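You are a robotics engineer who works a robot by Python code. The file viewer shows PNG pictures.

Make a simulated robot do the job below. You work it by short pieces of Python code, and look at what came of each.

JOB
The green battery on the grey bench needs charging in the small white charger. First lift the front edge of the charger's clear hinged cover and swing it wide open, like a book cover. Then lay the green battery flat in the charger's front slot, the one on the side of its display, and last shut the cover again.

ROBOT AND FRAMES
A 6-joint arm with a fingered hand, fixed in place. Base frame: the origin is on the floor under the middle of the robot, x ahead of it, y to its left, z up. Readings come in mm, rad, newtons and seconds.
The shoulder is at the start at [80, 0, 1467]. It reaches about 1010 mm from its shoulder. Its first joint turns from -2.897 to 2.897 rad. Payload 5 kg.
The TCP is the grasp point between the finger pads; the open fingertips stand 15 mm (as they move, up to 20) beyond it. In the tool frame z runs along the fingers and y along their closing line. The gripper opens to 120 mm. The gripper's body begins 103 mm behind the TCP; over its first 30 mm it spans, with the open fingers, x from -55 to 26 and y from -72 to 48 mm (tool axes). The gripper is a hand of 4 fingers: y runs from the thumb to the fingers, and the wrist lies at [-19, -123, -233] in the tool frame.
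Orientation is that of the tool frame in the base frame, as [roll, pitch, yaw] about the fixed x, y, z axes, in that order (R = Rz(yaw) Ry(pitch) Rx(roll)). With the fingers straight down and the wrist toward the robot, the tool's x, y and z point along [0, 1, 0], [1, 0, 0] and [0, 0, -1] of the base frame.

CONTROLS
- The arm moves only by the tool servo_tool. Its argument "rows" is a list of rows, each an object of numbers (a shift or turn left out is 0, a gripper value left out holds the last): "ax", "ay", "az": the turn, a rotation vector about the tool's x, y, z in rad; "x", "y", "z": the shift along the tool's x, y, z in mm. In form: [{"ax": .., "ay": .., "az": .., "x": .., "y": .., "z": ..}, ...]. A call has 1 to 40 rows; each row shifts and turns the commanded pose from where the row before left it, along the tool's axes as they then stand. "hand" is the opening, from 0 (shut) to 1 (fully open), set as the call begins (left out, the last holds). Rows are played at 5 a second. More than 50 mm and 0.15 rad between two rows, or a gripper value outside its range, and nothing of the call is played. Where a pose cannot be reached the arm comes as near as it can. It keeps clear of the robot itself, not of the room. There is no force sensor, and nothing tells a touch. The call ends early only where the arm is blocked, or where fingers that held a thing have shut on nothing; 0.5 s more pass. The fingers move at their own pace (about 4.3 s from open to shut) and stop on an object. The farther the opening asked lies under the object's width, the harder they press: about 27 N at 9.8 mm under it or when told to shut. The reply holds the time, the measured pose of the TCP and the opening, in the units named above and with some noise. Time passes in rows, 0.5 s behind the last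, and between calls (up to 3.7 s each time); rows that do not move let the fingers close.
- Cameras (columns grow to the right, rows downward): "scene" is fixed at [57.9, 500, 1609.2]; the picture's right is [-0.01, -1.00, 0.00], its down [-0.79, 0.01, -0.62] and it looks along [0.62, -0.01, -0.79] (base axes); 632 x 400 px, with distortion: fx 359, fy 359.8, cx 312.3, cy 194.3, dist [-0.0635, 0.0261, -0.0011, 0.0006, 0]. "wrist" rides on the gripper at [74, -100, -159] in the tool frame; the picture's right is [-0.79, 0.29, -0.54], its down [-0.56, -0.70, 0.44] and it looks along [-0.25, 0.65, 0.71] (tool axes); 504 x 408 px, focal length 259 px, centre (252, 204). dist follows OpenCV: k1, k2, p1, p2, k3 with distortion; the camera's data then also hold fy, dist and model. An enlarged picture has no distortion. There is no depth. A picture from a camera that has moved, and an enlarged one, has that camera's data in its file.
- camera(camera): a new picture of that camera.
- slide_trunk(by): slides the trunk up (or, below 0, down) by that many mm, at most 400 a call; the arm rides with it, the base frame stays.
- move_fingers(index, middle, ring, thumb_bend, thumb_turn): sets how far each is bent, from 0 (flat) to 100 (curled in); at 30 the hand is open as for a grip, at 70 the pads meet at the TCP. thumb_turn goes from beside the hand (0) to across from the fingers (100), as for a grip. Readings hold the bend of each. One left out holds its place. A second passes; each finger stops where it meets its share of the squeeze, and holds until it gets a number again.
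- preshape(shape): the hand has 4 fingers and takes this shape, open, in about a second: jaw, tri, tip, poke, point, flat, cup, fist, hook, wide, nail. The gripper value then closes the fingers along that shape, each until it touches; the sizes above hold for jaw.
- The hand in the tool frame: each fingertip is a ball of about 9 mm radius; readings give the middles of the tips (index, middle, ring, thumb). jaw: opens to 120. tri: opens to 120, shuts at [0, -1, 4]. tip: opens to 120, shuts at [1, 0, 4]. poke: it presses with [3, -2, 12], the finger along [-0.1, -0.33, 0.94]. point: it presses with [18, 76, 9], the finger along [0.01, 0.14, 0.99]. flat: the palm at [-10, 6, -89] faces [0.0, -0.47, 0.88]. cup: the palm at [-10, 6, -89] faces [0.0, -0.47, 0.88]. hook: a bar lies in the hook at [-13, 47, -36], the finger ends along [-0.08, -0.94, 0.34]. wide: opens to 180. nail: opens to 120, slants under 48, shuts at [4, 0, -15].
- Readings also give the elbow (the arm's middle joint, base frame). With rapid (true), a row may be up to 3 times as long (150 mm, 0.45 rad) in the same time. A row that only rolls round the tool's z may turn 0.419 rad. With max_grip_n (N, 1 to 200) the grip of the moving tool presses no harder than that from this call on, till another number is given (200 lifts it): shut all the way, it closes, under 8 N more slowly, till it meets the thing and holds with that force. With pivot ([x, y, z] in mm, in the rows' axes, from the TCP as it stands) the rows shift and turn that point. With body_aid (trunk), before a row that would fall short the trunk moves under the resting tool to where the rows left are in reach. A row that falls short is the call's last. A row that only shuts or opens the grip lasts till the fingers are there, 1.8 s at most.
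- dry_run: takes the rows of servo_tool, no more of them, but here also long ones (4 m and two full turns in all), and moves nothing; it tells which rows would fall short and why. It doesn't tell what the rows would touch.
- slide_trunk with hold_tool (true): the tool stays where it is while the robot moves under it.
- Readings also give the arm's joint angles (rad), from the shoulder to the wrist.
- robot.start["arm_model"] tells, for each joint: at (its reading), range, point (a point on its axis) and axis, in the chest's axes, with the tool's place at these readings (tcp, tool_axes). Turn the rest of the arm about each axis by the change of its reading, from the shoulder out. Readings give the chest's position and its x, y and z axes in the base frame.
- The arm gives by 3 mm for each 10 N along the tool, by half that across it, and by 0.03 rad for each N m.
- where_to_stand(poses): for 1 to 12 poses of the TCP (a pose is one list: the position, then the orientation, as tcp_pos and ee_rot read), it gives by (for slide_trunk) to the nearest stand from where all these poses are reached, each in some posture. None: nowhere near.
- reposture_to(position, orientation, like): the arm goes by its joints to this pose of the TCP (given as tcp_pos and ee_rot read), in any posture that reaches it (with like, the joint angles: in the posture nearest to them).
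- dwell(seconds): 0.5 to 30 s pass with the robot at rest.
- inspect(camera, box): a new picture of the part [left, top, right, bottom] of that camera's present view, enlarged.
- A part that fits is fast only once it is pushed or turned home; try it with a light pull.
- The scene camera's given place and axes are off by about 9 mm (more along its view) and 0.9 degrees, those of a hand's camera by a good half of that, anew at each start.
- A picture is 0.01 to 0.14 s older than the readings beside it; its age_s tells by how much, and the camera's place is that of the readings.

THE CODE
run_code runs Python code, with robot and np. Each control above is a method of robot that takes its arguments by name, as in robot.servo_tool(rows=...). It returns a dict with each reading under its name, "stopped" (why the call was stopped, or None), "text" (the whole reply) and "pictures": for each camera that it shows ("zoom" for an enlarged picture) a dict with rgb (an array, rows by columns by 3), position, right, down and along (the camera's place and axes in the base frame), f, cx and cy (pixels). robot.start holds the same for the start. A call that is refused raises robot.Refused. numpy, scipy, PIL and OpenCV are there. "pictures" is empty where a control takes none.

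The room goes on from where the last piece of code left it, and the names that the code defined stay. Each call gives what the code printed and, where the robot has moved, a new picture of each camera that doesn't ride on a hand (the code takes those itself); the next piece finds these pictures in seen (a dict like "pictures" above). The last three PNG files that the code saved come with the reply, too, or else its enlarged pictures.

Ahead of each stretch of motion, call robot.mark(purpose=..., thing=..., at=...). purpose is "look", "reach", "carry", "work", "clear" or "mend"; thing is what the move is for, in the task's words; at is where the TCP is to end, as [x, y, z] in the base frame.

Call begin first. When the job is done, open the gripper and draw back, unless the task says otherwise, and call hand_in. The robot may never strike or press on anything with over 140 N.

Request:
begin()

```text
The code runs in /workdir/runs/start0.
t: 0.0
tcp_pos: [711.7, 73.8, 1172.4]
ee_rot: [-3.141, 0.001, 1.572]
width: 119.9
shape: jaw
bend: [30.0, 30.0, 30.0, 30.0, 97.0]
fingertips: [[7.8, 67.3, 3.9], [-14.3, 69.0, 5.3], [-35.8, 68.6, 0.2], [0.3, -68.8, 2.4]]
joint angles: [-0.106, 0.634, 0.0, 1.848, -0.066, -1.838, 0.068]
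elbow: [349.1, 28.8, 1160.1]
trunk travel left (down, up): [-746.0, 94.0]
chest position: [0.1, 1.0, 1466.4]
chest axes: [[1.0, -0.0002, -0.0001], [0.0002, 1.0, 0.0], [0.0001, 0.0, 1.0]]
at 0 s; pictures: scene
```

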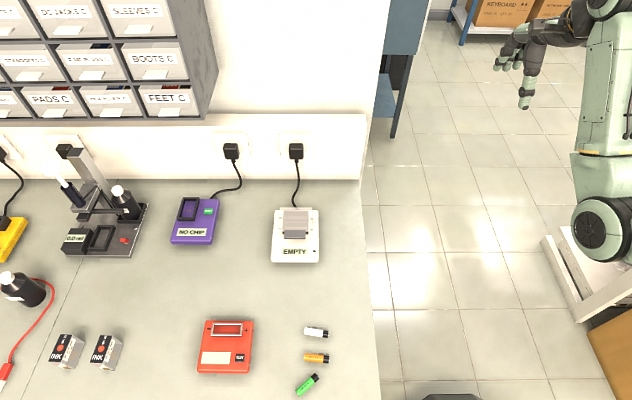

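```python
from PIL import Image
import pprint
s=robot.start
print({k:v for k,v in s.items() if k not in('pictures','text','arm_model')})
pprint.pprint(s['arm_model'])
p=s['pictures']['scene']
print({k:v for k,v in p.items() if k!='rgb'})
z1=robot.inspect(camera='scene',box=[255,195,335,275])['pictures']['zoom']
z2=robot.inspect(camera='scene',box=[275,320,355,400])['pictures']['zoom']
w=robot.camera(camera='wrist')['pictures']['wrist']
Image.fromarray(z1['rgb']).save('a.png');Image.fromarray(z2['rgb']).save('b.png');Image.fromarray(w['rgb']).save('c.png')
for q in (z1,z2,w): print(q['rgb'].shape,{k:v for k,v in q.items() if k!='rgb'})
```

```text
{'stopped': None, 't': 0.0, 'tcp_pos': [711.7, 73.8, 1172.4], 'ee_rot': [-3.141, 0.001, 1.572], 'width': 119.9, 'shape': 'jaw', 'bend': [30.0, 30.0, 30.0, 30.0, 97.0], 'fingertips': [[7.8, 67.3, 3.9], [-14.3, 69.0, 5.3], [-35.8, 68.6, 0.2], [0.3, -68.8, 2.4]], 'joint angles': [-0.106, 0.634, 0.0, 1.848, -0.066, -1.838, 0.068], 'elbow': [349.1, 28.8, 1160.1], 'trunk travel left (down, up)': [-746.0, 94.0], 'chest position': [0.1, 1.0, 1466.4], 'chest axes': [[1.0, -0.0002, -0.0001], [0.0002, 1.0, 0.0], [0.0001, 0.0, 1.0]]}
{'at': [-0.10594, 0.63286, 0.0, 1.84813, -0.06615, -1.83731, 0.06754],
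 'axis': [[0.0001, 0.0, -1.0],
          [0.1057, -0.9944, 0.0],
          [0.0, 0.0, 0.0],
          [0.1057, -0.9944, 0.0],
          [0.61, 0.0648, 0.7897],
          [0.0536, -0.9977, 0.0405],
          [0.602, -0.0001, -0.7985]],
 'point': [[79.8, 0.0, 105.1],
           [79.8, 0.0, 0.1],
           [151.7, 7.6, -98.4],
           [350.4, 28.7, -305.3],
           [447.1, 39.0, -243.1],
           [588.1, 54.0, -60.6],
           [630.2, 54.0, -116.5]],
 'range': [[-2.86234, 2.86234],
           [-1.15192, 2.16421],
           [0.0, 0.0],
           [0.03491, 2.56563],
           [-2.86234, 2.86234],
           [-2.00713, 2.00713],
           [-3.00197, 3.00197]],
 'slides': [False, False, False, False, False, False, False],
 'tcp': [711.1, 73.4, -293.6],
 'tool_axes': [[0.0003, 1.0, 0.0], [1.0, -0.0003, 0.0002], [0.0002, 0.0, -1.0]]}
{'position': array([  57.9,  500. , 1609.2]), 'right': array([-0.0095, -1.    ,  0.    ]), 'down': array([-0.787 ,  0.0075, -0.617 ]), 'along': array([ 0.6169, -0.0058, -0.787 ]), 'f': 359.0, 'cx': 312.3, 'cy': 194.3, 'fy': 359.8, 'dist': array([-0.0635,  0.0261, -0.0011,  0.0006,  0.    ]), 'model': 'radial', 'age_s': 0.034}
(396, 632, 3) {'position': array([  57.9,  500. , 1609.2]), 'right': array([-0.0095, -1.    ,  0.    ]), 'down': array([-0.787 ,  0.0075, -0.617 ]), 'along': array([ 0.6169, -0.0058, -0.787 ]), 'f': 1768.6, 'cx': 401.6, 'cy': -3.5, 'age_s': 0.034}
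(396, 632, 3) {'position': array([  57.9,  500. , 1609.2]), 'right': array([-0.0095, -1.    ,  0.    ]), 'down': array([-0.787 ,  0.0075, -0.617 ]), 'along': array([ 0.6169, -0.0058, -0.787 ]), 'f': 1707.3, 'cx': 303.2, 'cy': -601.7, 'age_s': 0.034}
(408, 504, 3) {'position': array([ 611.6,  146.6, 1332.3]), 'right': array([ 0.2884, -0.7885,  0.5432]), 'down': array([-0.6996, -0.5609, -0.4427]), 'along': array([ 0.6538, -0.2523, -0.7134]), 'f': 259.1, 'cx': 252.0, 'cy': 204.0, 'age_s': 0.022}
at 0 s; pictures: a.png, b.png, c.png
```

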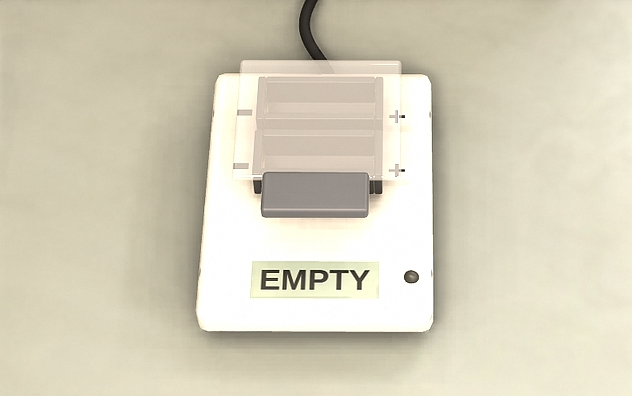

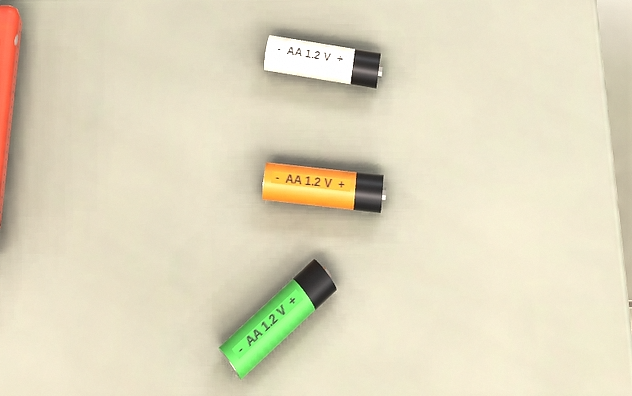

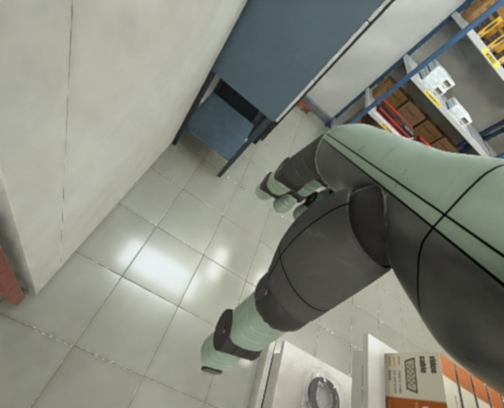

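```python
import cv2
from scipy.spatial.transform import Rotation as Rot
def save(p,n,sc=2):
    im=Image.fromarray(p['rgb']); im.resize((int(im.width*sc),int(im.height*sc)),Image.LANCZOS).save(n)
def info(q): return {k:v for k,v in q.items() if k!='rgb'}
def ray(p,u,v):
    x=(u-p['cx'])/p['f'];y=(v-p['cy'])/p.get('fy',p['f'])
    if 'dist' in p:
        K=np.array([[p['f'],0,p['cx']],[0,p['fy'],p['cy']],[0,0,1]])
        x,y=cv2.undistortPoints(np.array([[[u,v]]],float),K,np.array(p['dist']))[0,0]
    d=np.array(p['along'])+x*np.array(p['right'])+y*np.array(p['down'])
    return np.array(p['position']),d/np.linalg.norm(d)
def onz(p,u,v,z):
    o,d=ray(p,u,v);return o+d*(z-o[2])/d[2]
def proj(p,X):
    d=np.array(X)-p['position'];z=d@p['along']
    return np.array([p['cx']+p['f']*(d@p['right'])/z,p['cy']+p['f']*(d@p['down'])/z])
zc=robot.inspect(camera='scene',box=[265,202,325,268])['pictures']['zoom']
zb=robot.inspect(camera='scene',box=[285,365,335,400])['pictures']['zoom']
zo=robot.inspect(camera='scene',box=[150,100,450,400])['pictures']['zoom']
save(zc,'a.png');save(zb,'b.png');save(zo,'c.png')
for q in (zc,zb,zo): print(info(q))
```

```text
{'position': array([  57.9,  500. , 1609.2]), 'right': array([-0.0095, -1.    ,  0.    ]), 'down': array([-0.787 ,  0.0075, -0.617 ]), 'along': array([ 0.6169, -0.0058, -0.787 ]), 'f': 2147.1, 'cx': 420.0, 'cy': -46.1, 'age_s': 0.034}
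{'position': array([  57.9,  500. , 1609.2]), 'right': array([-0.0095, -1.    ,  0.    ]), 'down': array([-0.787 ,  0.0075, -0.617 ]), 'along': array([ 0.6169, -0.0058, -0.787 ]), 'f': 3869.9, 'cx': 342.3, 'cy': -1864.1, 'age_s': 0.034}
{'position': array([  57.9,  500. , 1609.2]), 'right': array([-0.0095, -1.    ,  0.    ]), 'down': array([-0.787 ,  0.0075, -0.617 ]), 'along': array([ 0.6169, -0.0058, -0.787 ]), 'f': 462.5, 'cx': 332.7, 'cy': 122.9, 'age_s': 0.034}
at 0 s; pictures: a.png, b.png, c.png
```

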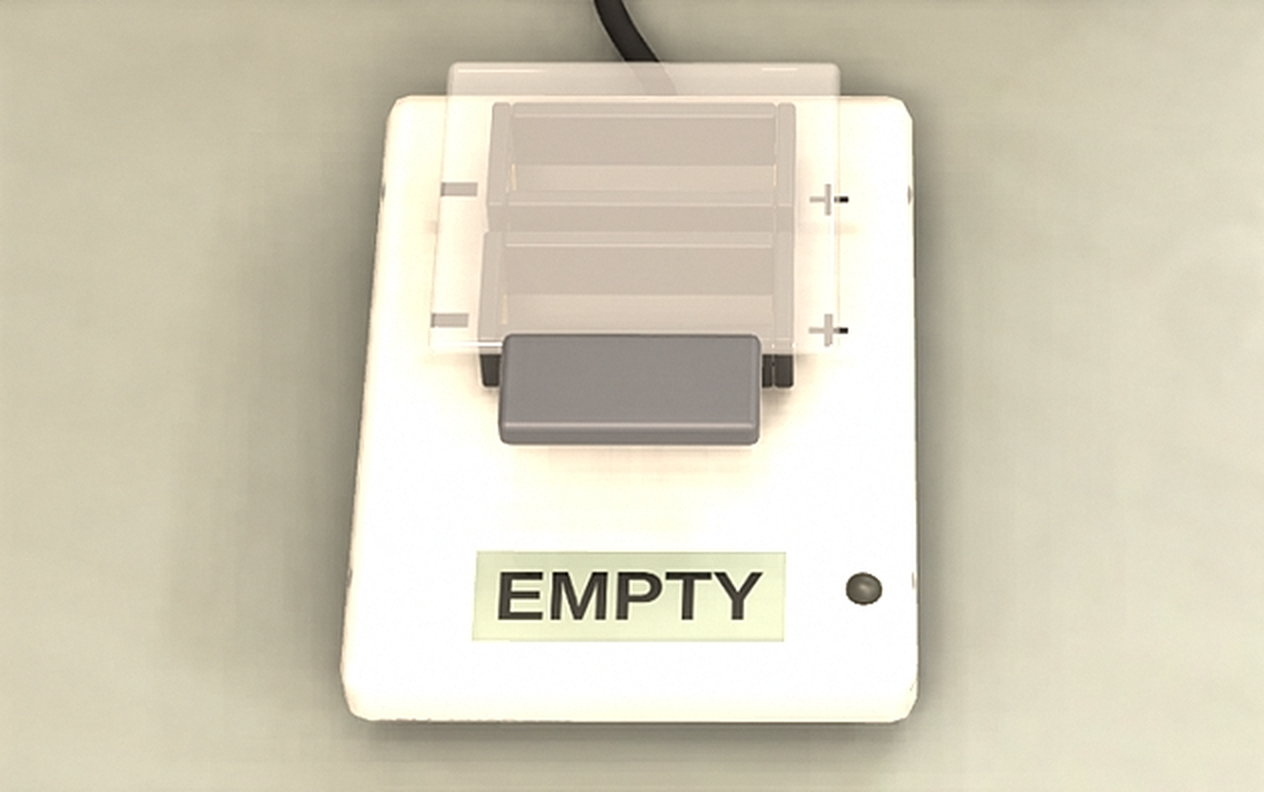

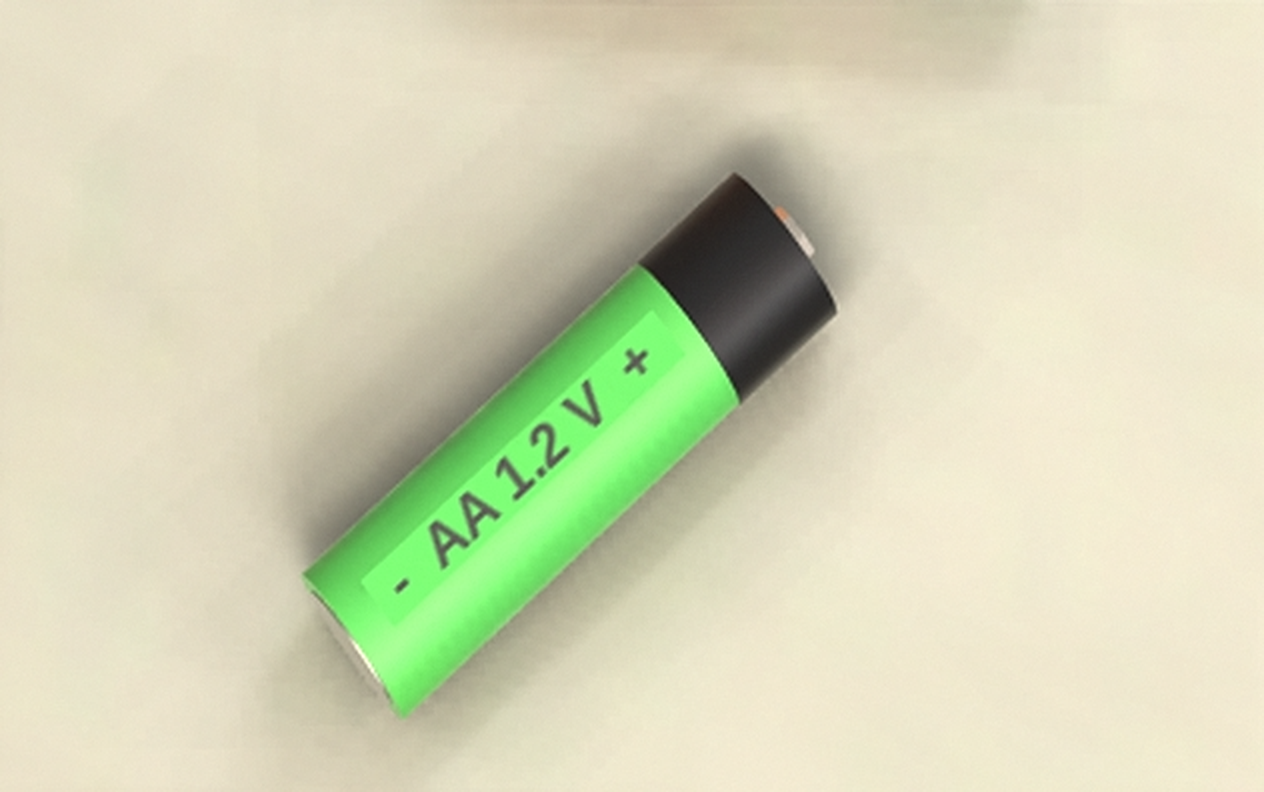

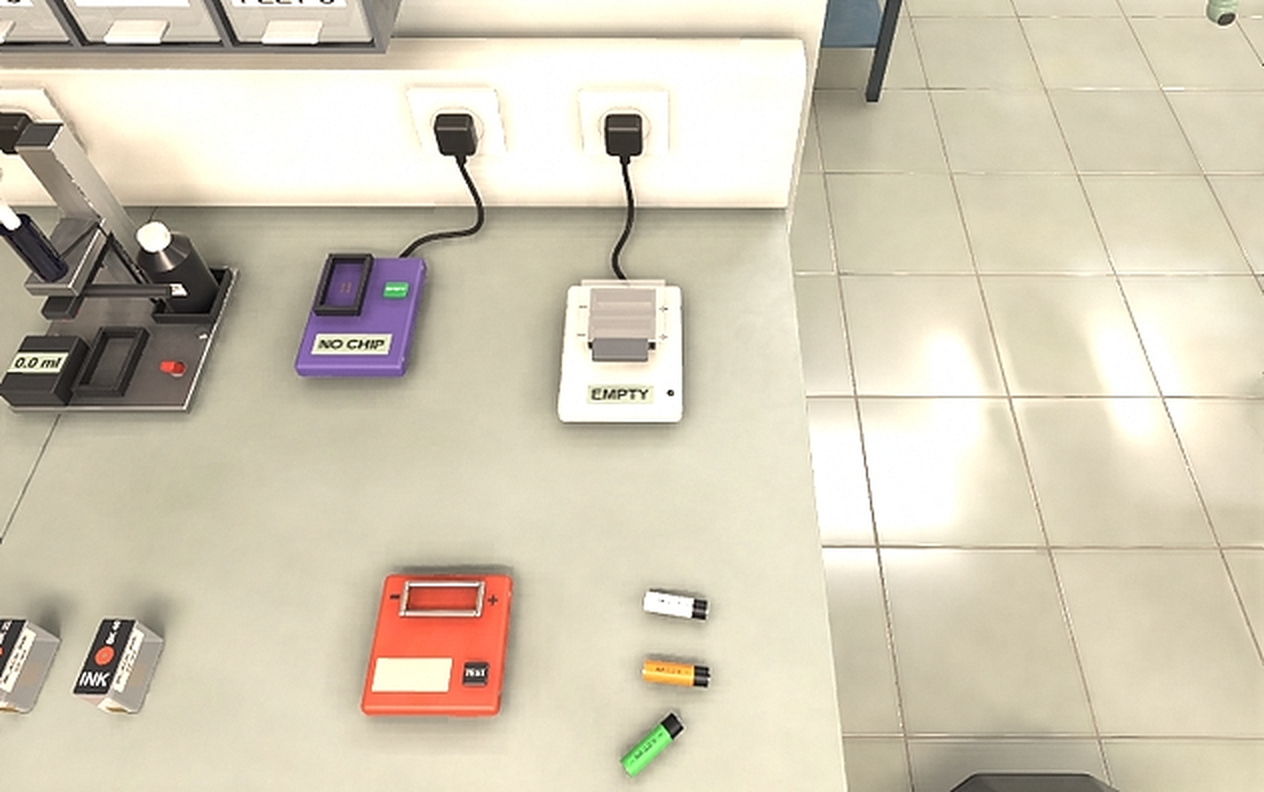

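```python
np.set_printoptions(precision=1,suppress=True)
for z in (850,860,870,880):
    c=[onz(zb,u/2,v/2,z) for u,v in [(303,575),(403,718),(736,172),(838,311)]]
    m=(c[0]+c[1])/2;pl=(c[2]+c[3])/2
    print(z,m,pl,np.linalg.norm(pl-m),np.linalg.norm(c[0]-c[1]),np.linalg.norm(c[2]-c[3]),np.degrees(np.arctan2(*(pl-m)[[1,0]])))
for z in (860,880,900):
    print(z)
    for n,(u,v) in dict(bl=(390,97),br=(912,97),fl=(342,690),fr=(917,690),fbot=(630,722),cbl=(449,63),cbr=(840,63),cfl=(428,350),cfr=(840,350),tbl=(503,336),tbr=(761,336),tfl=(499,425),tfr=(760,425),tbot=(630,444),s1=(485,233),s2=(793,233),s3=(490,103),s4=(795,103),s5=(480,387),s6=(794,387)).items():
        print(n,onz(zc,u/2,v/2,z),end='; ')
    print()
print(onz(zo,620/2,208/2,860),onz(zo,790/2,208/2,860),onz(zo,845/2,780/2,860))
```

```text
850 [173.2 527.6 850. ] [204.6 489.6 850. ] 49.2899299483413 14.068490166720352 14.35221220791483 -50.516546673967476
860 [171.7 527.3 860. ] [202.6 489.7 860. ] 48.64069483311026 13.883183394239873 14.163168316872792 -50.516546673967476
870 [170.2 526.9 870. ] [200.7 489.9 870. ] 47.99145971787917 13.697876621759347 13.97412442583071 -50.51654667396744
880 [168.7 526.5 880. ] [198.8 490.  880. ] 47.34222460264812 13.51256984927887 13.785080534788612 -50.51654667396744
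860
bl [594.6 591.4 860. ]; br [593.5 479.5 860. ]; fl [453.3 592.9 860. ]; fr [452.2 481.4 860. ]; fbot [445.9 536.9 860. ]; cbl [603.5 579.2 860. ]; cbr [602.7 494.9 860. ]; cfl [530.7 580.1 860. ]; cfr [529.9 495.6 860. ]; tbl [534.  564.8 860. ]; tbr [533.5 511.8 860. ]; tfl [512.7 564.8 860. ]; tfr [512.2 511.9 860. ]; tbot [508.  538.2 860. ]; s1 [559.4 569.6 860. ]; s2 [558.8 505.1 860. ]; s3 [592.8 569.9 860. ]; s4 [592.2 504.6 860. ]; s5 [521.7 569.  860. ]; s6 [521.1 505.  860. ]; 
880
bl [580.2 589.  880. ]; br [579.2 480.1 880. ]; fl [442.7 590.4 880. ]; fr [441.7 481.9 880. ]; fbot [435.5 535.9 880. ]; cbl [588.9 577.1 880. ]; cbr [588.1 495.  880. ]; cfl [518.1 577.9 880. ]; cfr [517.3 495.7 880. ]; tbl [521.2 563.1 880. ]; tbr [520.8 511.5 880. ]; tfl [500.6 563.1 880. ]; tfr [500.1 511.6 880. ]; tbot [496.  537.2 880. ]; s1 [546.  567.7 880. ]; s2 [545.4 505.  880. ]; s3 [578.5 568.  880. ]; s4 [577.9 504.5 880. ]; s5 [509.4 567.2 880. ]; s6 [508.8 504.9 880. ]; 
900
bl [565.9 586.5 900. ]; br [564.9 480.6 900. ]; fl [432.2 588.  900. ]; fr [431.2 482.4 900. ]; fbot [425.2 534.9 900. ]; cbl [574.3 574.9 900. ]; cbr [573.6 495.2 900. ]; cfl [505.5 575.8 900. ]; cfr [504.7 495.8 900. ]; tbl [508.5 561.4 900. ]; tbr [508.1 511.2 900. ]; tfl [488.4 561.4 900. ]; tfr [488.  511.3 900. ]; tbot [484.  536.1 900. ]; s1 [532.6 565.9 900. ]; s2 [532.1 504.9 900. ]; s3 [564.2 566.2 900. ]; s4 [563.6 504.4 900. ]; s5 [497.  565.4 900. ]; s6 [496.4 504.8 900. ]; 
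[696.7 542.3 860. ] [695.  361.5 860. ] [163.1 371.8 860. ]
at 0 s; pictures: none, as the robot has not moved
```

```python
from scipy.spatial.transform import Slerp
def Rdown(az,tilt_y=0):
    a=np.radians(az); y=np.array([np.cos(a),np.sin(a),0]); z=np.array([0,0,-1.]); x=np.cross(y,z)
    return Rot.from_euler('y',tilt_y,degrees=True)*Rot.from_matrix(np.c_[x,y,z])
cmd=[np.array(s['tcp_pos']),Rot.from_euler('xyz',s['ee_rot'])]
def mkrows(poses,start=None):
    p,R=start or cmd; rows=[]
    for q,Q in poses:
        d=R.inv().apply(np.array(q)-p); a=(R.inv()*Q).as_rotvec()
        rows.append(dict(x=float(d[0]),y=float(d[1]),z=float(d[2]),ax=float(a[0]),ay=float(a[1]),az=float(a[2]))); p,R=np.array(q,float),Q
    return rows
def bez(ctrl,R1,n,start=None,ease=True):
    p,R=start or cmd
    P=np.array([p]+[np.array(c,float) for c in ctrl]); sl=Slerp([0,1],Rot.concatenate([R,R1])); out=[]
    for i in range(1,n+1):
        t=i/n
        if ease: t=0.5*t+0.5*(3*t*t-2*t**3)
        B=P.copy()
        while len(B)>1: B=B[:-1]*(1-t)+B[1:]*t
        out.append((B[0],sl(min(t,1))))
    return out
log=[]
def show(r):
    print({k:r.get(k) for k in('t','stopped','tcp_pos','ee_rot','width','bend','fingertips','elbow')})
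def play(poses,**kw):
    r=robot.servo_tool(rows=mkrows(poses),**kw)
    cmd[0],cmd[1]=np.array(poses[-1][0],float),poses[-1][1]
    log.append(r); show(r)
    print('err',np.array(r['tcp_pos'])-cmd[0],np.degrees((Rot.from_euler('xyz',r['ee_rot'])*cmd[1].inv()).as_rotvec()))
    return r
def tips(r): return np.array(r['tcp_pos'])+Rot.from_euler('xyz',r['ee_rot']).apply(np.array(r['fingertips']))
P1=bez([[520,150,1160],[490,400,1060]],Rdown(70),14)
P2=bez([[485,520,1020],[492,536,975]],Rdown(89.5),7,start=P1[-1])
print(robot.dry_run(rows=mkrows(P1+P2+[(np.array([495,536,890]),Rdown(90)),(np.array([600,536,970]),Rdown(90)),(np.array([188,509,950]),Rdown(40)),(np.array([188,509,840]),Rdown(40)),(np.array([520,536,900]),Rdown(0))]))['text'])
```

```text
every row is in reach
fingertips at the last pose, as now bent (base frame): [[588.0, 544.0, 897.0], [589.0, 522.0, 896.0], [589.0, 500.0, 901.0], [451.0, 536.0, 899.0]]
at 0 s; pictures: scene
```

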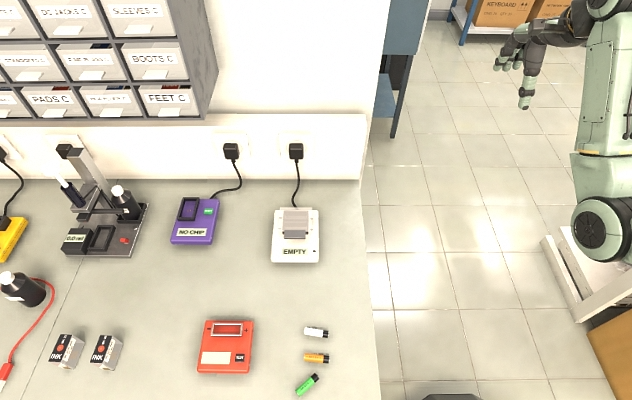

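```python
zh0=robot.inspect(camera='scene',box=[480,40,560,120])['pictures']['zoom']
robot.mark(purpose='reach',thing="front edge of the charger's cover",at=[495,536,890])
r=robot.preshape(shape='nail'); show(r)
r1=play(P1,hand=0.62)
w1=robot.camera(camera='wrist'); r1=w1; w1=w1['pictures']['wrist']
c=proj(w1,[510,536,870]); print(c)
w1z=robot.inspect(camera='wrist',box=[c[0]-70,c[1]-57,c[0]+70,c[1]+57])['pictures']['zoom']
save(w1,'a.png');save(w1z,'b.png');print(info(w1),info(w1z))
```

```text
{'t': 0.9, 'stopped': None, 'tcp_pos': [711.6, 74.0, 1172.5], 'ee_rot': [-3.141, 0.001, 1.572], 'width': 116.2, 'bend': [32.0, 90.0, 94.0, 30.0, 97.0], 'fingertips': [[-0.8, 64.7, 5.1], [-11.8, -3.6, -50.0], [-33.6, -7.9, -63.9], [-0.2, -70.2, 2.8]], 'elbow': [348.8, 28.6, 1163.0]}
{'t': 4.3, 'stopped': None, 'tcp_pos': [492.1, 400.9, 1060.2], 'ee_rot': [-3.141, 0.002, 2.788], 'width': 73.5, 'bend': [45.0, 93.0, 95.0, 45.0, 100.0], 'fingertips': [[-0.5, 46.0, 4.7], [-11.7, -3.4, -54.8], [-33.4, -8.9, -65.1], [-0.9, -47.3, 4.0]], 'elbow': [236.3, 112.0, 1107.7]}
err [2.1 0.9 0.2] [-0.1 -0.1 -0.3]
[196.9 213.8]
{'position': array([ 388.1,  331.1, 1220.6]), 'right': array([ 0.8, -0. ,  0.5]), 'down': array([ 0.3, -0.9, -0.4]), 'along': array([ 0.5,  0.5, -0.7]), 'f': 259.1, 'cx': 252.0, 'cy': 204.0, 'age_s': 0.045} {'position': array([ 388.1,  331.1, 1220.6]), 'right': array([ 0.8, -0. ,  0.5]), 'down': array([ 0.3, -0.9, -0.4]), 'along': array([ 0.5,  0.5, -0.7]), 'f': 927.3, 'cx': 449.2, 'cy': 168.9, 'age_s': 0.045}
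at 4 s; pictures: scene, a.png, b.png
```

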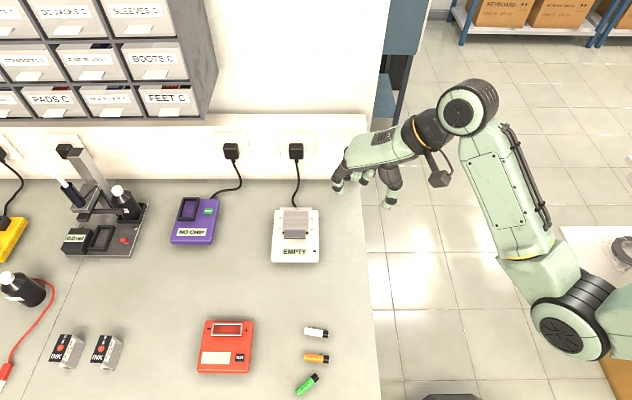

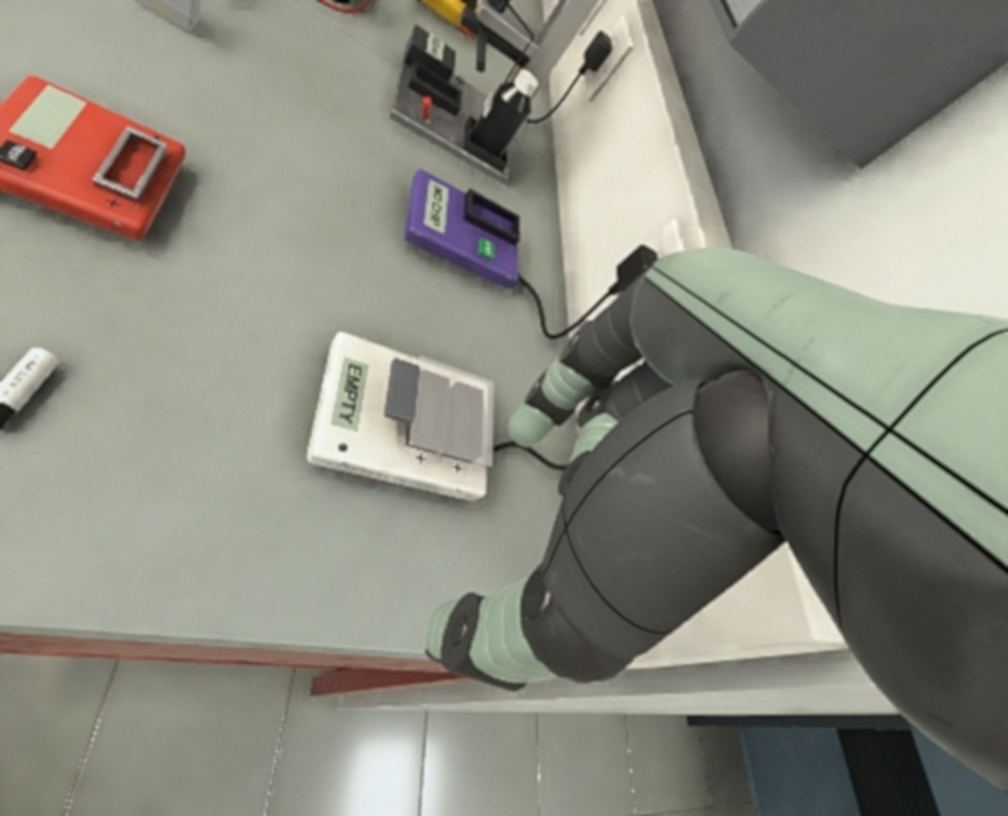

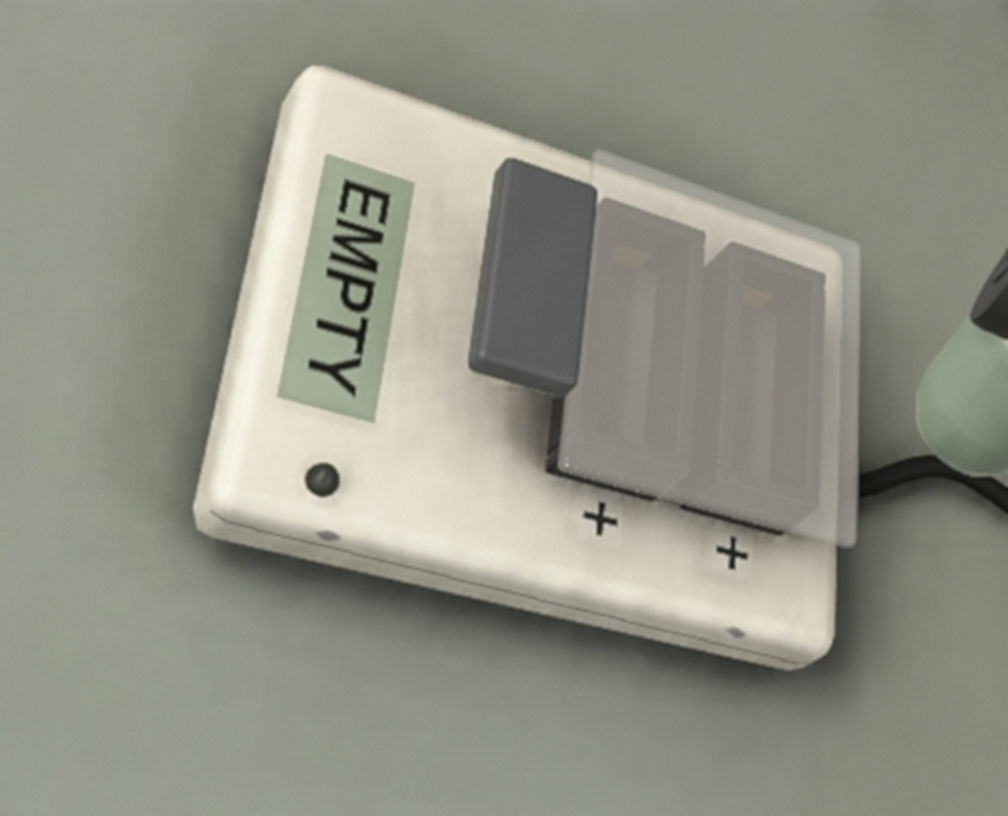

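```python
np.set_printoptions(precision=2,suppress=True)
def tri(obs):
    A=np.zeros((3,3));b=np.zeros(3);rs=[ray(p,u/2,v/2) for p,u,v in obs]
    for o,d in rs:
        M=np.eye(3)-np.outer(d,d);A+=M;b+=M@o
    X=np.linalg.solve(A,b)
    return X,[round(float(np.linalg.norm(np.cross(X-o,d))),1) for o,d in rs]
F=dict(
 plus1=[(zc,828,330),(w1z,600,519)],plus2=[(zc,829,199),(w1z,732,553)],led=[(zc,863,589),(w1z,322,480)],
 d_bl=[(zc,477,551),(w1z,415,183)],d_br=[(zc,786,552),(w1z,374,422)],d_fl=[(zc,472,640),(w1z,326,153)],d_fr=[(zc,785,641),(w1z,277,397)],
 cbl=[(zc,449,63),(w1z,860,243)],cbr=[(zc,840,63),(w1z,857,541)],cfl=[(zc,428,346),(w1z,595,149)],cfr=[(zc,840,346),(w1z,558,466)],
 tbl=[(zc,505,337),(w1z,597,188)],tbr=[(zc,759,337),(w1z,577,382)],tfl=[(zc,502,424),(w1z,508,159)],tfr=[(zc,757,424),(w1z,480,360)],
 s_bl=[(zc,492,104),(w1z,826,275)],s1_bl=[(zc,485,233),(w1z,705,233)],s1_frb=[(zc,794,387),(w1z,546,470)])
for k,o in F.items(): print(k,*tri(o))
zh1=robot.inspect(camera='scene',box=[325,160,415,216])['pictures']['zoom']
save(zh1,'a.png');save(zh0,'b.png')
print(tips(r1),[proj(zh1,t)*2 for t in tips(r1)],[proj(w1,t)*2 for t in tips(r1)],proj(w1z,tips(r1)[0])*2)
print([proj(zh0,t)*2 for t in tips(s)])
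w1t=robot.inspect(camera='wrist',box=[0,30,110,125])['pictures']['zoom']
w1b=robot.inspect(camera='wrist',box=[0,160,84,228])['pictures']['zoom']
w1p=robot.inspect(camera='wrist',box=[185,75,275,150])['pictures']['zoom']
w1f=robot.inspect(camera='wrist',box=[230,175,314,243])['pictures']['zoom']
save(w1f,'c.png');print(proj(w1f,tips(r1)[0])*2)
zt=robot.inspect(camera='scene',box=[190,314,260,380])['pictures']['zoom']
zp=robot.inspect(camera='scene',box=[165,192,225,250])['pictures']['zoom']
```

```text
plus1 [520.1  499.91 892.91] [5.6, 5.6]
plus2 [549.72 499.03 895.48] [5.6, 5.6]
led [463.94 494.44 888.88] [5.5, 5.5]
d_bl [471.29 567.35 891.86] [5.3, 5.3]
d_br [471.39 508.9  890.5 ] [5.6, 5.6]
d_fl [452.12 567.61 891.57] [5.1, 5.1]
d_fr [452.56 509.24 889.39] [5.3, 5.3]
cbl [567.95 574.1  917.29] [5.1, 5.1]
cbr [565.39 496.18 920.67] [5.6, 5.6]
cfl [502.97 575.94 913.96] [4.8, 4.8]
cfr [501.9  497.59 914.66] [5.0, 5.0]
tbl [501.45 560.93 920.13] [5.2, 5.2]
tbr [500.9  513.02 920.83] [5.6, 5.6]
tfl [482.19 560.9  919.54] [4.9, 4.9]
tfr [482.57 513.45 918.11] [5.0, 5.0]
s_bl [561.77 565.74 912.17] [5.3, 5.3]
s1_bl [531.3  566.27 911.11] [5.2, 5.2]
s1_frb [506.57 506.87 893.98] [5.8, 5.8]
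Traceback (most recent call last):
  File "code6", line 18, in <module>
    print(tips(r1),[proj(zh1,t)*2 for t in tips(r1)],[proj(w1,t)*2 for t in tips(r1)],proj(w1z,tips(r1)[0])*2)
          ~~~~^^^^
  File "code4", line 32, in tips
    def tips(r): return np.array(r['tcp_pos'])+Rot.from_euler('xyz',r['ee_rot']).apply(np.array(r['fingertips']))
                                 ~^^^^^^^^^^^
KeyError: 'tcp_pos'
at 4 s; pictures: a.png, b.png
```

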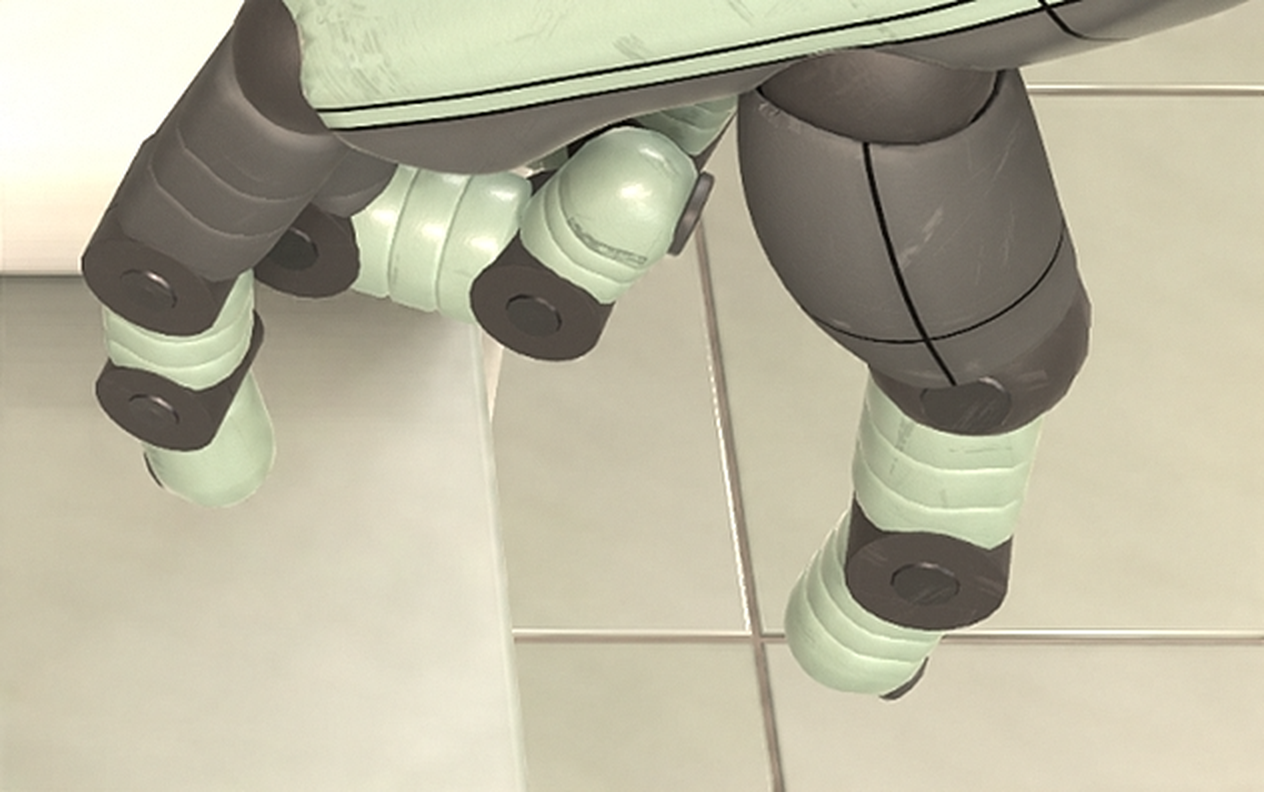

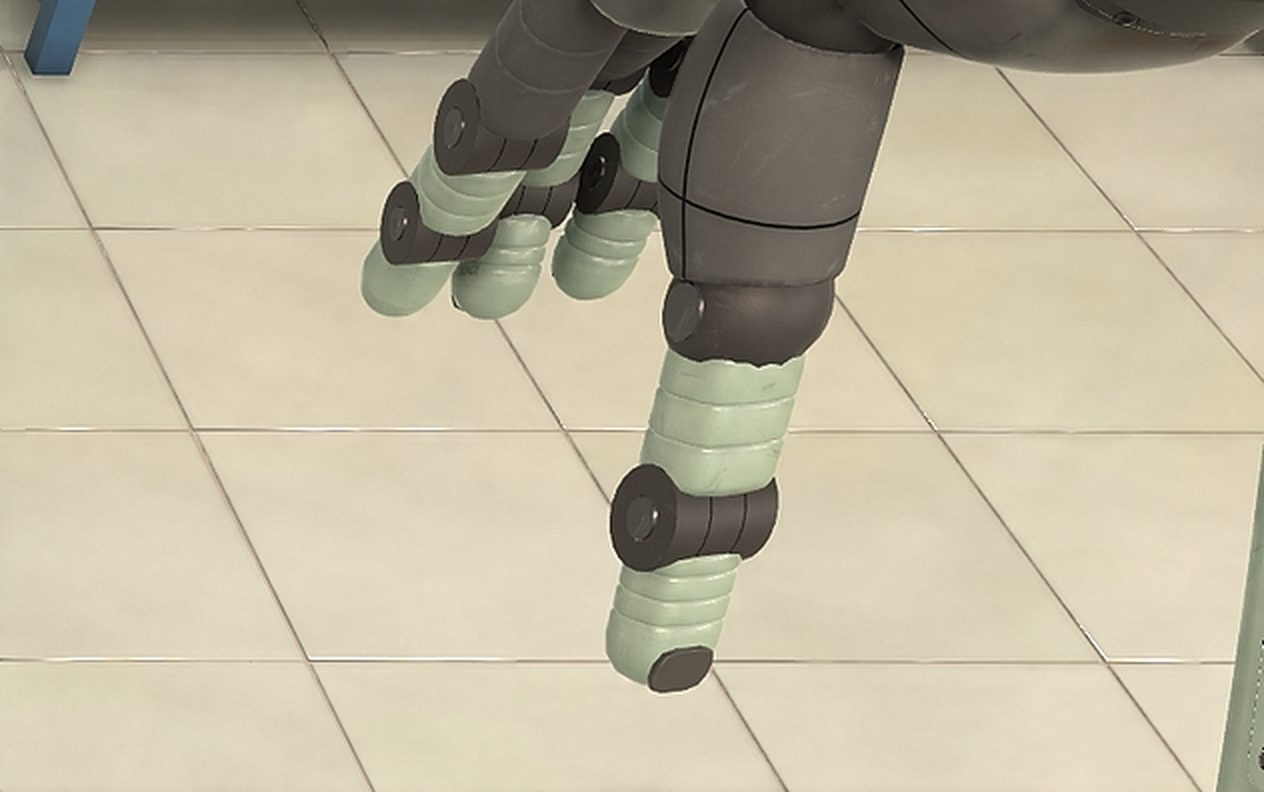

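```python
r1=log[0]
def circ(p,r,n,idx=(0,1,2,3),sc=2,fix=lambda p:p):
    im=cv2.resize(p['rgb'],None,fx=sc,fy=sc,interpolation=cv2.INTER_CUBIC); p=fix(p)
    for i in idx:
        t=tips(r)[i]; c=proj(p,t)*sc; rad=(10 if i==3 else 9)*p['f']/((t-p['position'])@p['along'])*sc
        print(n,i,c,round(rad,1)); cv2.circle(im,tuple(int(round(x)) for x in c),int(rad),(255,0,0),1)
    Image.fromarray(im).save(n)
w1t=robot.inspect(camera='wrist',box=[0,30,110,125])['pictures']['zoom']
w1b=robot.inspect(camera='wrist',box=[0,160,84,228])['pictures']['zoom']
w1p=robot.inspect(camera='wrist',box=[185,75,275,150])['pictures']['zoom']
w1f=robot.inspect(camera='wrist',box=[170,180,380,350])['pictures']['zoom']
zt=robot.inspect(camera='scene',box=[190,314,260,380])['pictures']['zoom']
zp=robot.inspect(camera='scene',box=[165,192,225,250])['pictures']['zoom']
circ(zh1,r1,'a.png');circ(zh0,s,'b.png');circ(w1f,r1,'c.png')
```

```text
a.png 0 [186.76 389.39] 63.1
a.png 1 [593.81 141.66] 68.0
a.png 2 [683.83 -14.38] 67.6
a.png 3 [831.96 559.96] 72.2
b.png 0 [378.98 222.04] 38.7
b.png 1 [468.5  222.83] 38.5
b.png 2 [570.75 203.1 ] 38.7
b.png 3 [634.35 578.24] 48.1
c.png 0 [454.22 176.68] 48.1
c.png 1 [688.27 315.29] 69.6
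c.png 2 [867.84 413.99] 72.1
c.png 3 [285.18 671.07] 72.5
at 4 s; pictures: a.png, b.png, c.png
```

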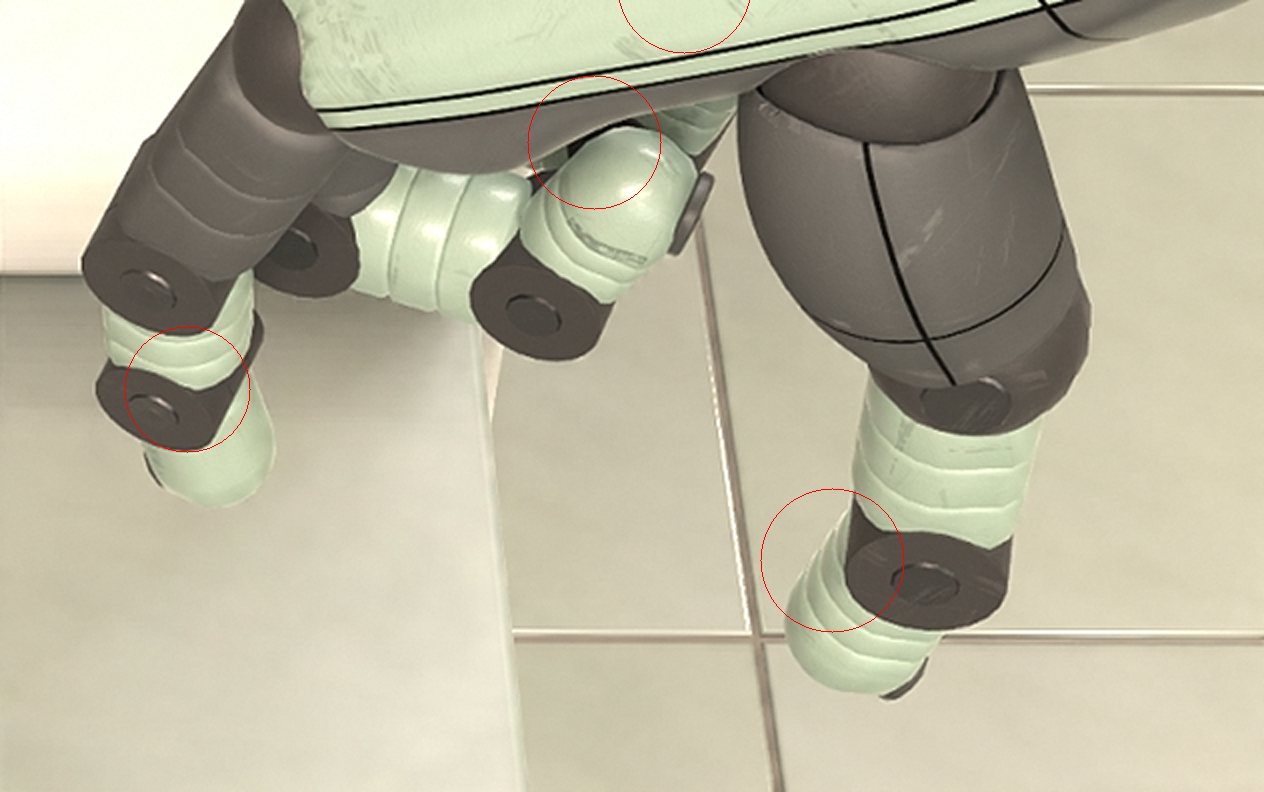

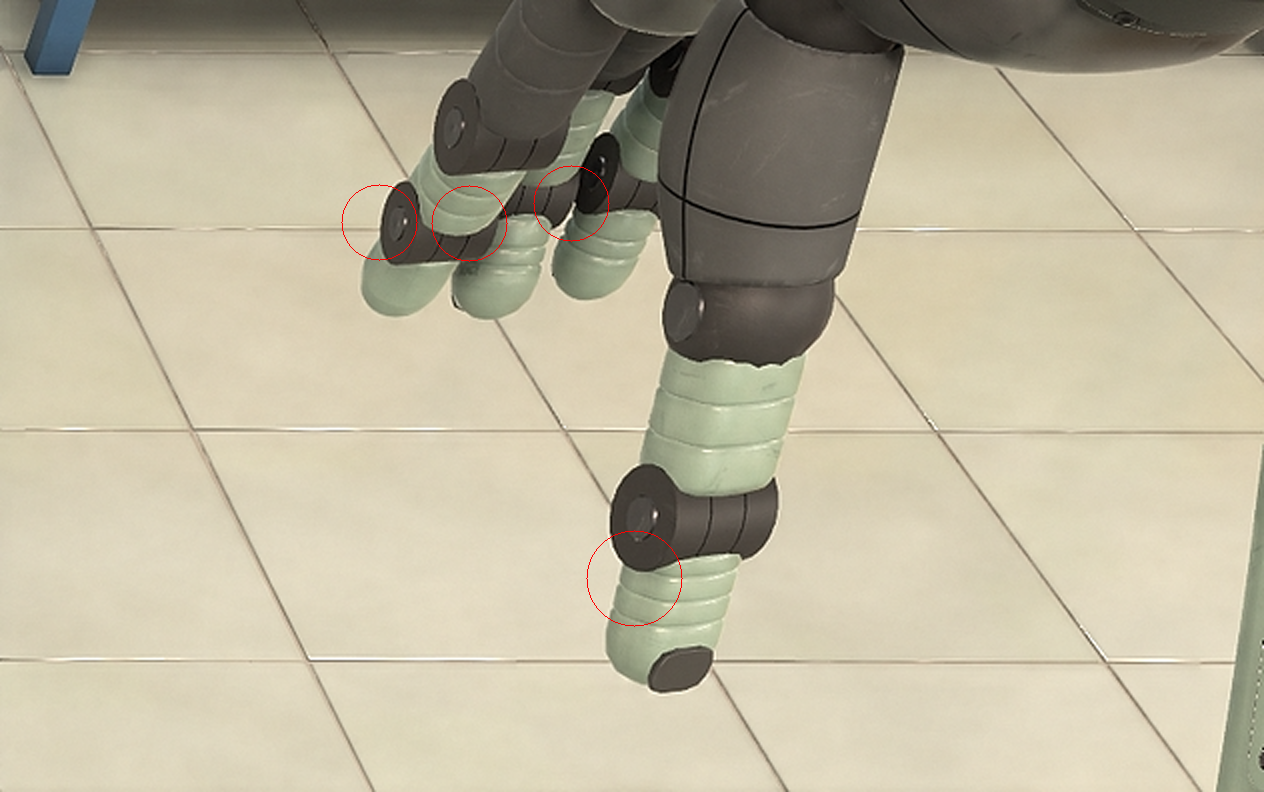

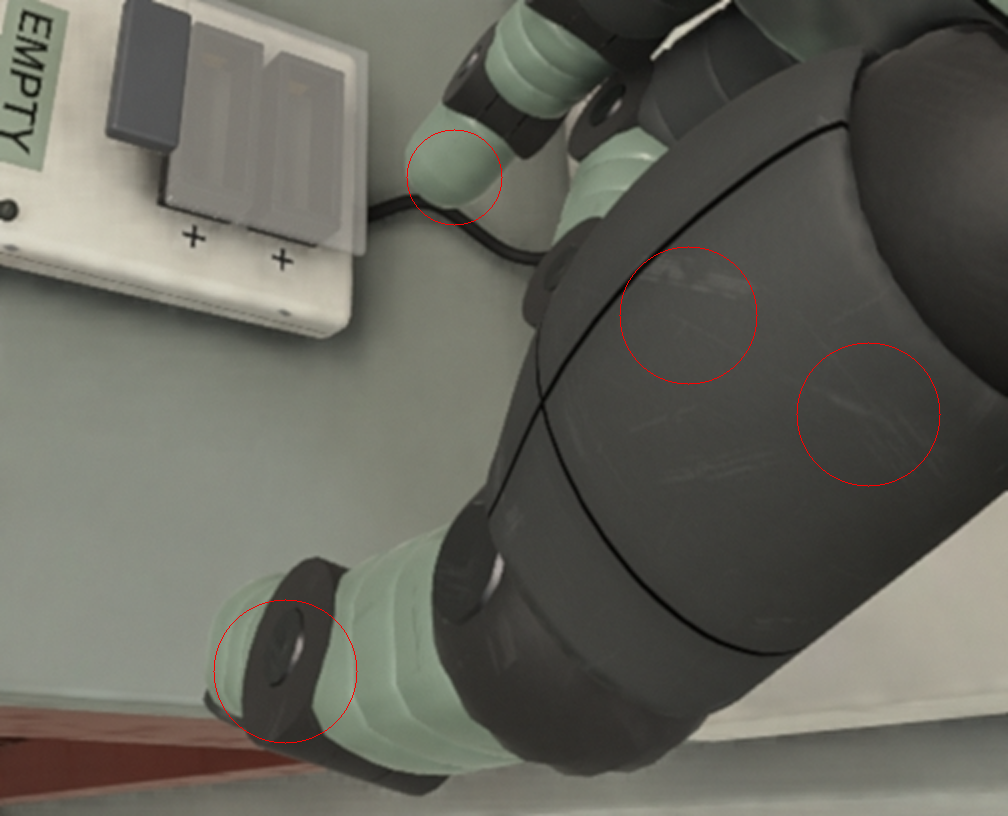

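```python
from scipy.optimize import least_squares
def isscene(p): return abs(p['position'][2]-1609.2)<1 and abs(p['position'][0]-57.9)<1
cal=np.zeros(12)
def fix(p,c=None):
    c=cal if c is None else c
    e=c[:6] if isscene(p) else c[6:12]
    M=np.c_[p['right'],p['down'],p['along']]
    q=dict(p); q['position']=p['position']+M@e[:3]; M2=M@Rot.from_rotvec(np.radians(e[3:])).as_matrix()
    q['right'],q['down'],q['along']=M2.T; return q
K=[(zh1,tips(r1)[0],212,443),(zh1,tips(r1)[1],627,195),(zh1,tips(r1)[3],857,621),
   (zh0,tips(s)[0],400,278),(zh0,tips(s)[1],491,281),(zh0,tips(s)[2],591,262),(zh0,tips(s)[3],655,638),
   (w1f,tips(r1)[0],455,159),(w1f,tips(r1)[3],280,648)]
planes=[['plus1','plus2','d_bl','d_br','d_fl','d_fr'],['tbl','tbr','tfl','tfr'],['cbl','cbr','cfl','cfr']]
def mmres(p,X,u,v):
    return (proj(p,X)-np.array([u,v])/2)*((X-p['position'])@p['along'])/p['f']
def BA():
    global cal,PT
    names=list(F); x0=np.r_[cal,np.concatenate([tri([(fix(p),u,v) for p,u,v in F[n]])[0] for n in names])]
    def res(x):
        c=x[:12];X=dict(zip(names,x[12:].reshape(-1,3)))
        o=[c/np.array([5,5,8,.55,.55,.55,3,3,4,.3,.3,.3])]
        for p,T,u,v in K:o.append(mmres(fix(p,c),T,u,v)/0.9)
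        for n in names:
            for p,u,v in F[n]:o.append(mmres(fix(p,c),X[n],u,v)/0.5)
        for g in planes:
            z=np.array([X[n][2] for n in g]);o.append((z-z.mean())/0.4)
        return np.concatenate(o)
    S=least_squares(res,x0,loss='soft_l1');cal=S.x[:12];PT=dict(zip(names,S.x[12:].reshape(-1,3)))
    print('cal',cal,'rms',np.sqrt(np.mean(S.fun**2)))
    print('tips',[mmres(fix(p),T,u,v).round(1).tolist() for p,T,u,v in K])
    for n in names:print(n,PT[n],[round(float(np.linalg.norm(mmres(fix(p),PT[n],u,v))),1) for p,u,v in F[n]])
BA()
def side(ps,n):
    ims=[cv2.resize(p['rgb'],None,fx=2,fy=2,interpolation=cv2.INTER_CUBIC) for p in ps]
save(w1t,'a.png');save(zt,'b.png');save(w1b,'c.png')
```

```text
cal [-1.93  1.22 -1.04  0.68 -0.16 -0.53  0.92  2.52 -0.68 -0.14 -0.22  0.04] rms 0.39241348098439605
tips [[0.3, 0.2], [-0.5, 0.7], [0.1, -0.1], [0.1, 0.3], [-0.3, -0.1], [0.2, 0.0], [0.0, -0.7], [-0.2, 0.2], [0.6, -0.2]]
plus1 [526.99 501.39 888.94] [0.1, 0.1]
plus2 [558.6  501.33 888.98] [0.1, 0.1]
led [468.76 494.72 888.  ] [0.0, 0.0]
d_bl [476.56 568.89 888.98] [0.2, 0.2]
d_br [476.47 509.51 888.95] [0.2, 0.1]
d_fl [457.02 568.86 889.03] [0.1, 0.2]
d_fr [457.06 509.44 888.93] [0.1, 0.1]
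cbl [577.17 578.28 910.49] [0.1, 0.2]
cbr [577.15 499.65 910.68] [0.5, 0.6]
cfl [508.96 578.3  910.44] [0.3, 0.5]
cfr [508.56 499.13 910.58] [0.5, 0.5]
tbl [507.86 563.41 915.92] [0.2, 0.2]
tbr [507.86 515.03 916.02] [0.3, 0.4]
tfl [487.96 562.99 915.95] [0.2, 0.1]
tfr [488.03 514.58 915.87] [0.4, 0.4]
s_bl [570.98 569.74 905.12] [0.2, 0.2]
s1_bl [538.94 569.48 905.53] [0.1, 0.1]
s1_frb [513.04 508.27 890.33] [0.3, 0.3]
at 4 s; pictures: a.png, b.png, c.png
```

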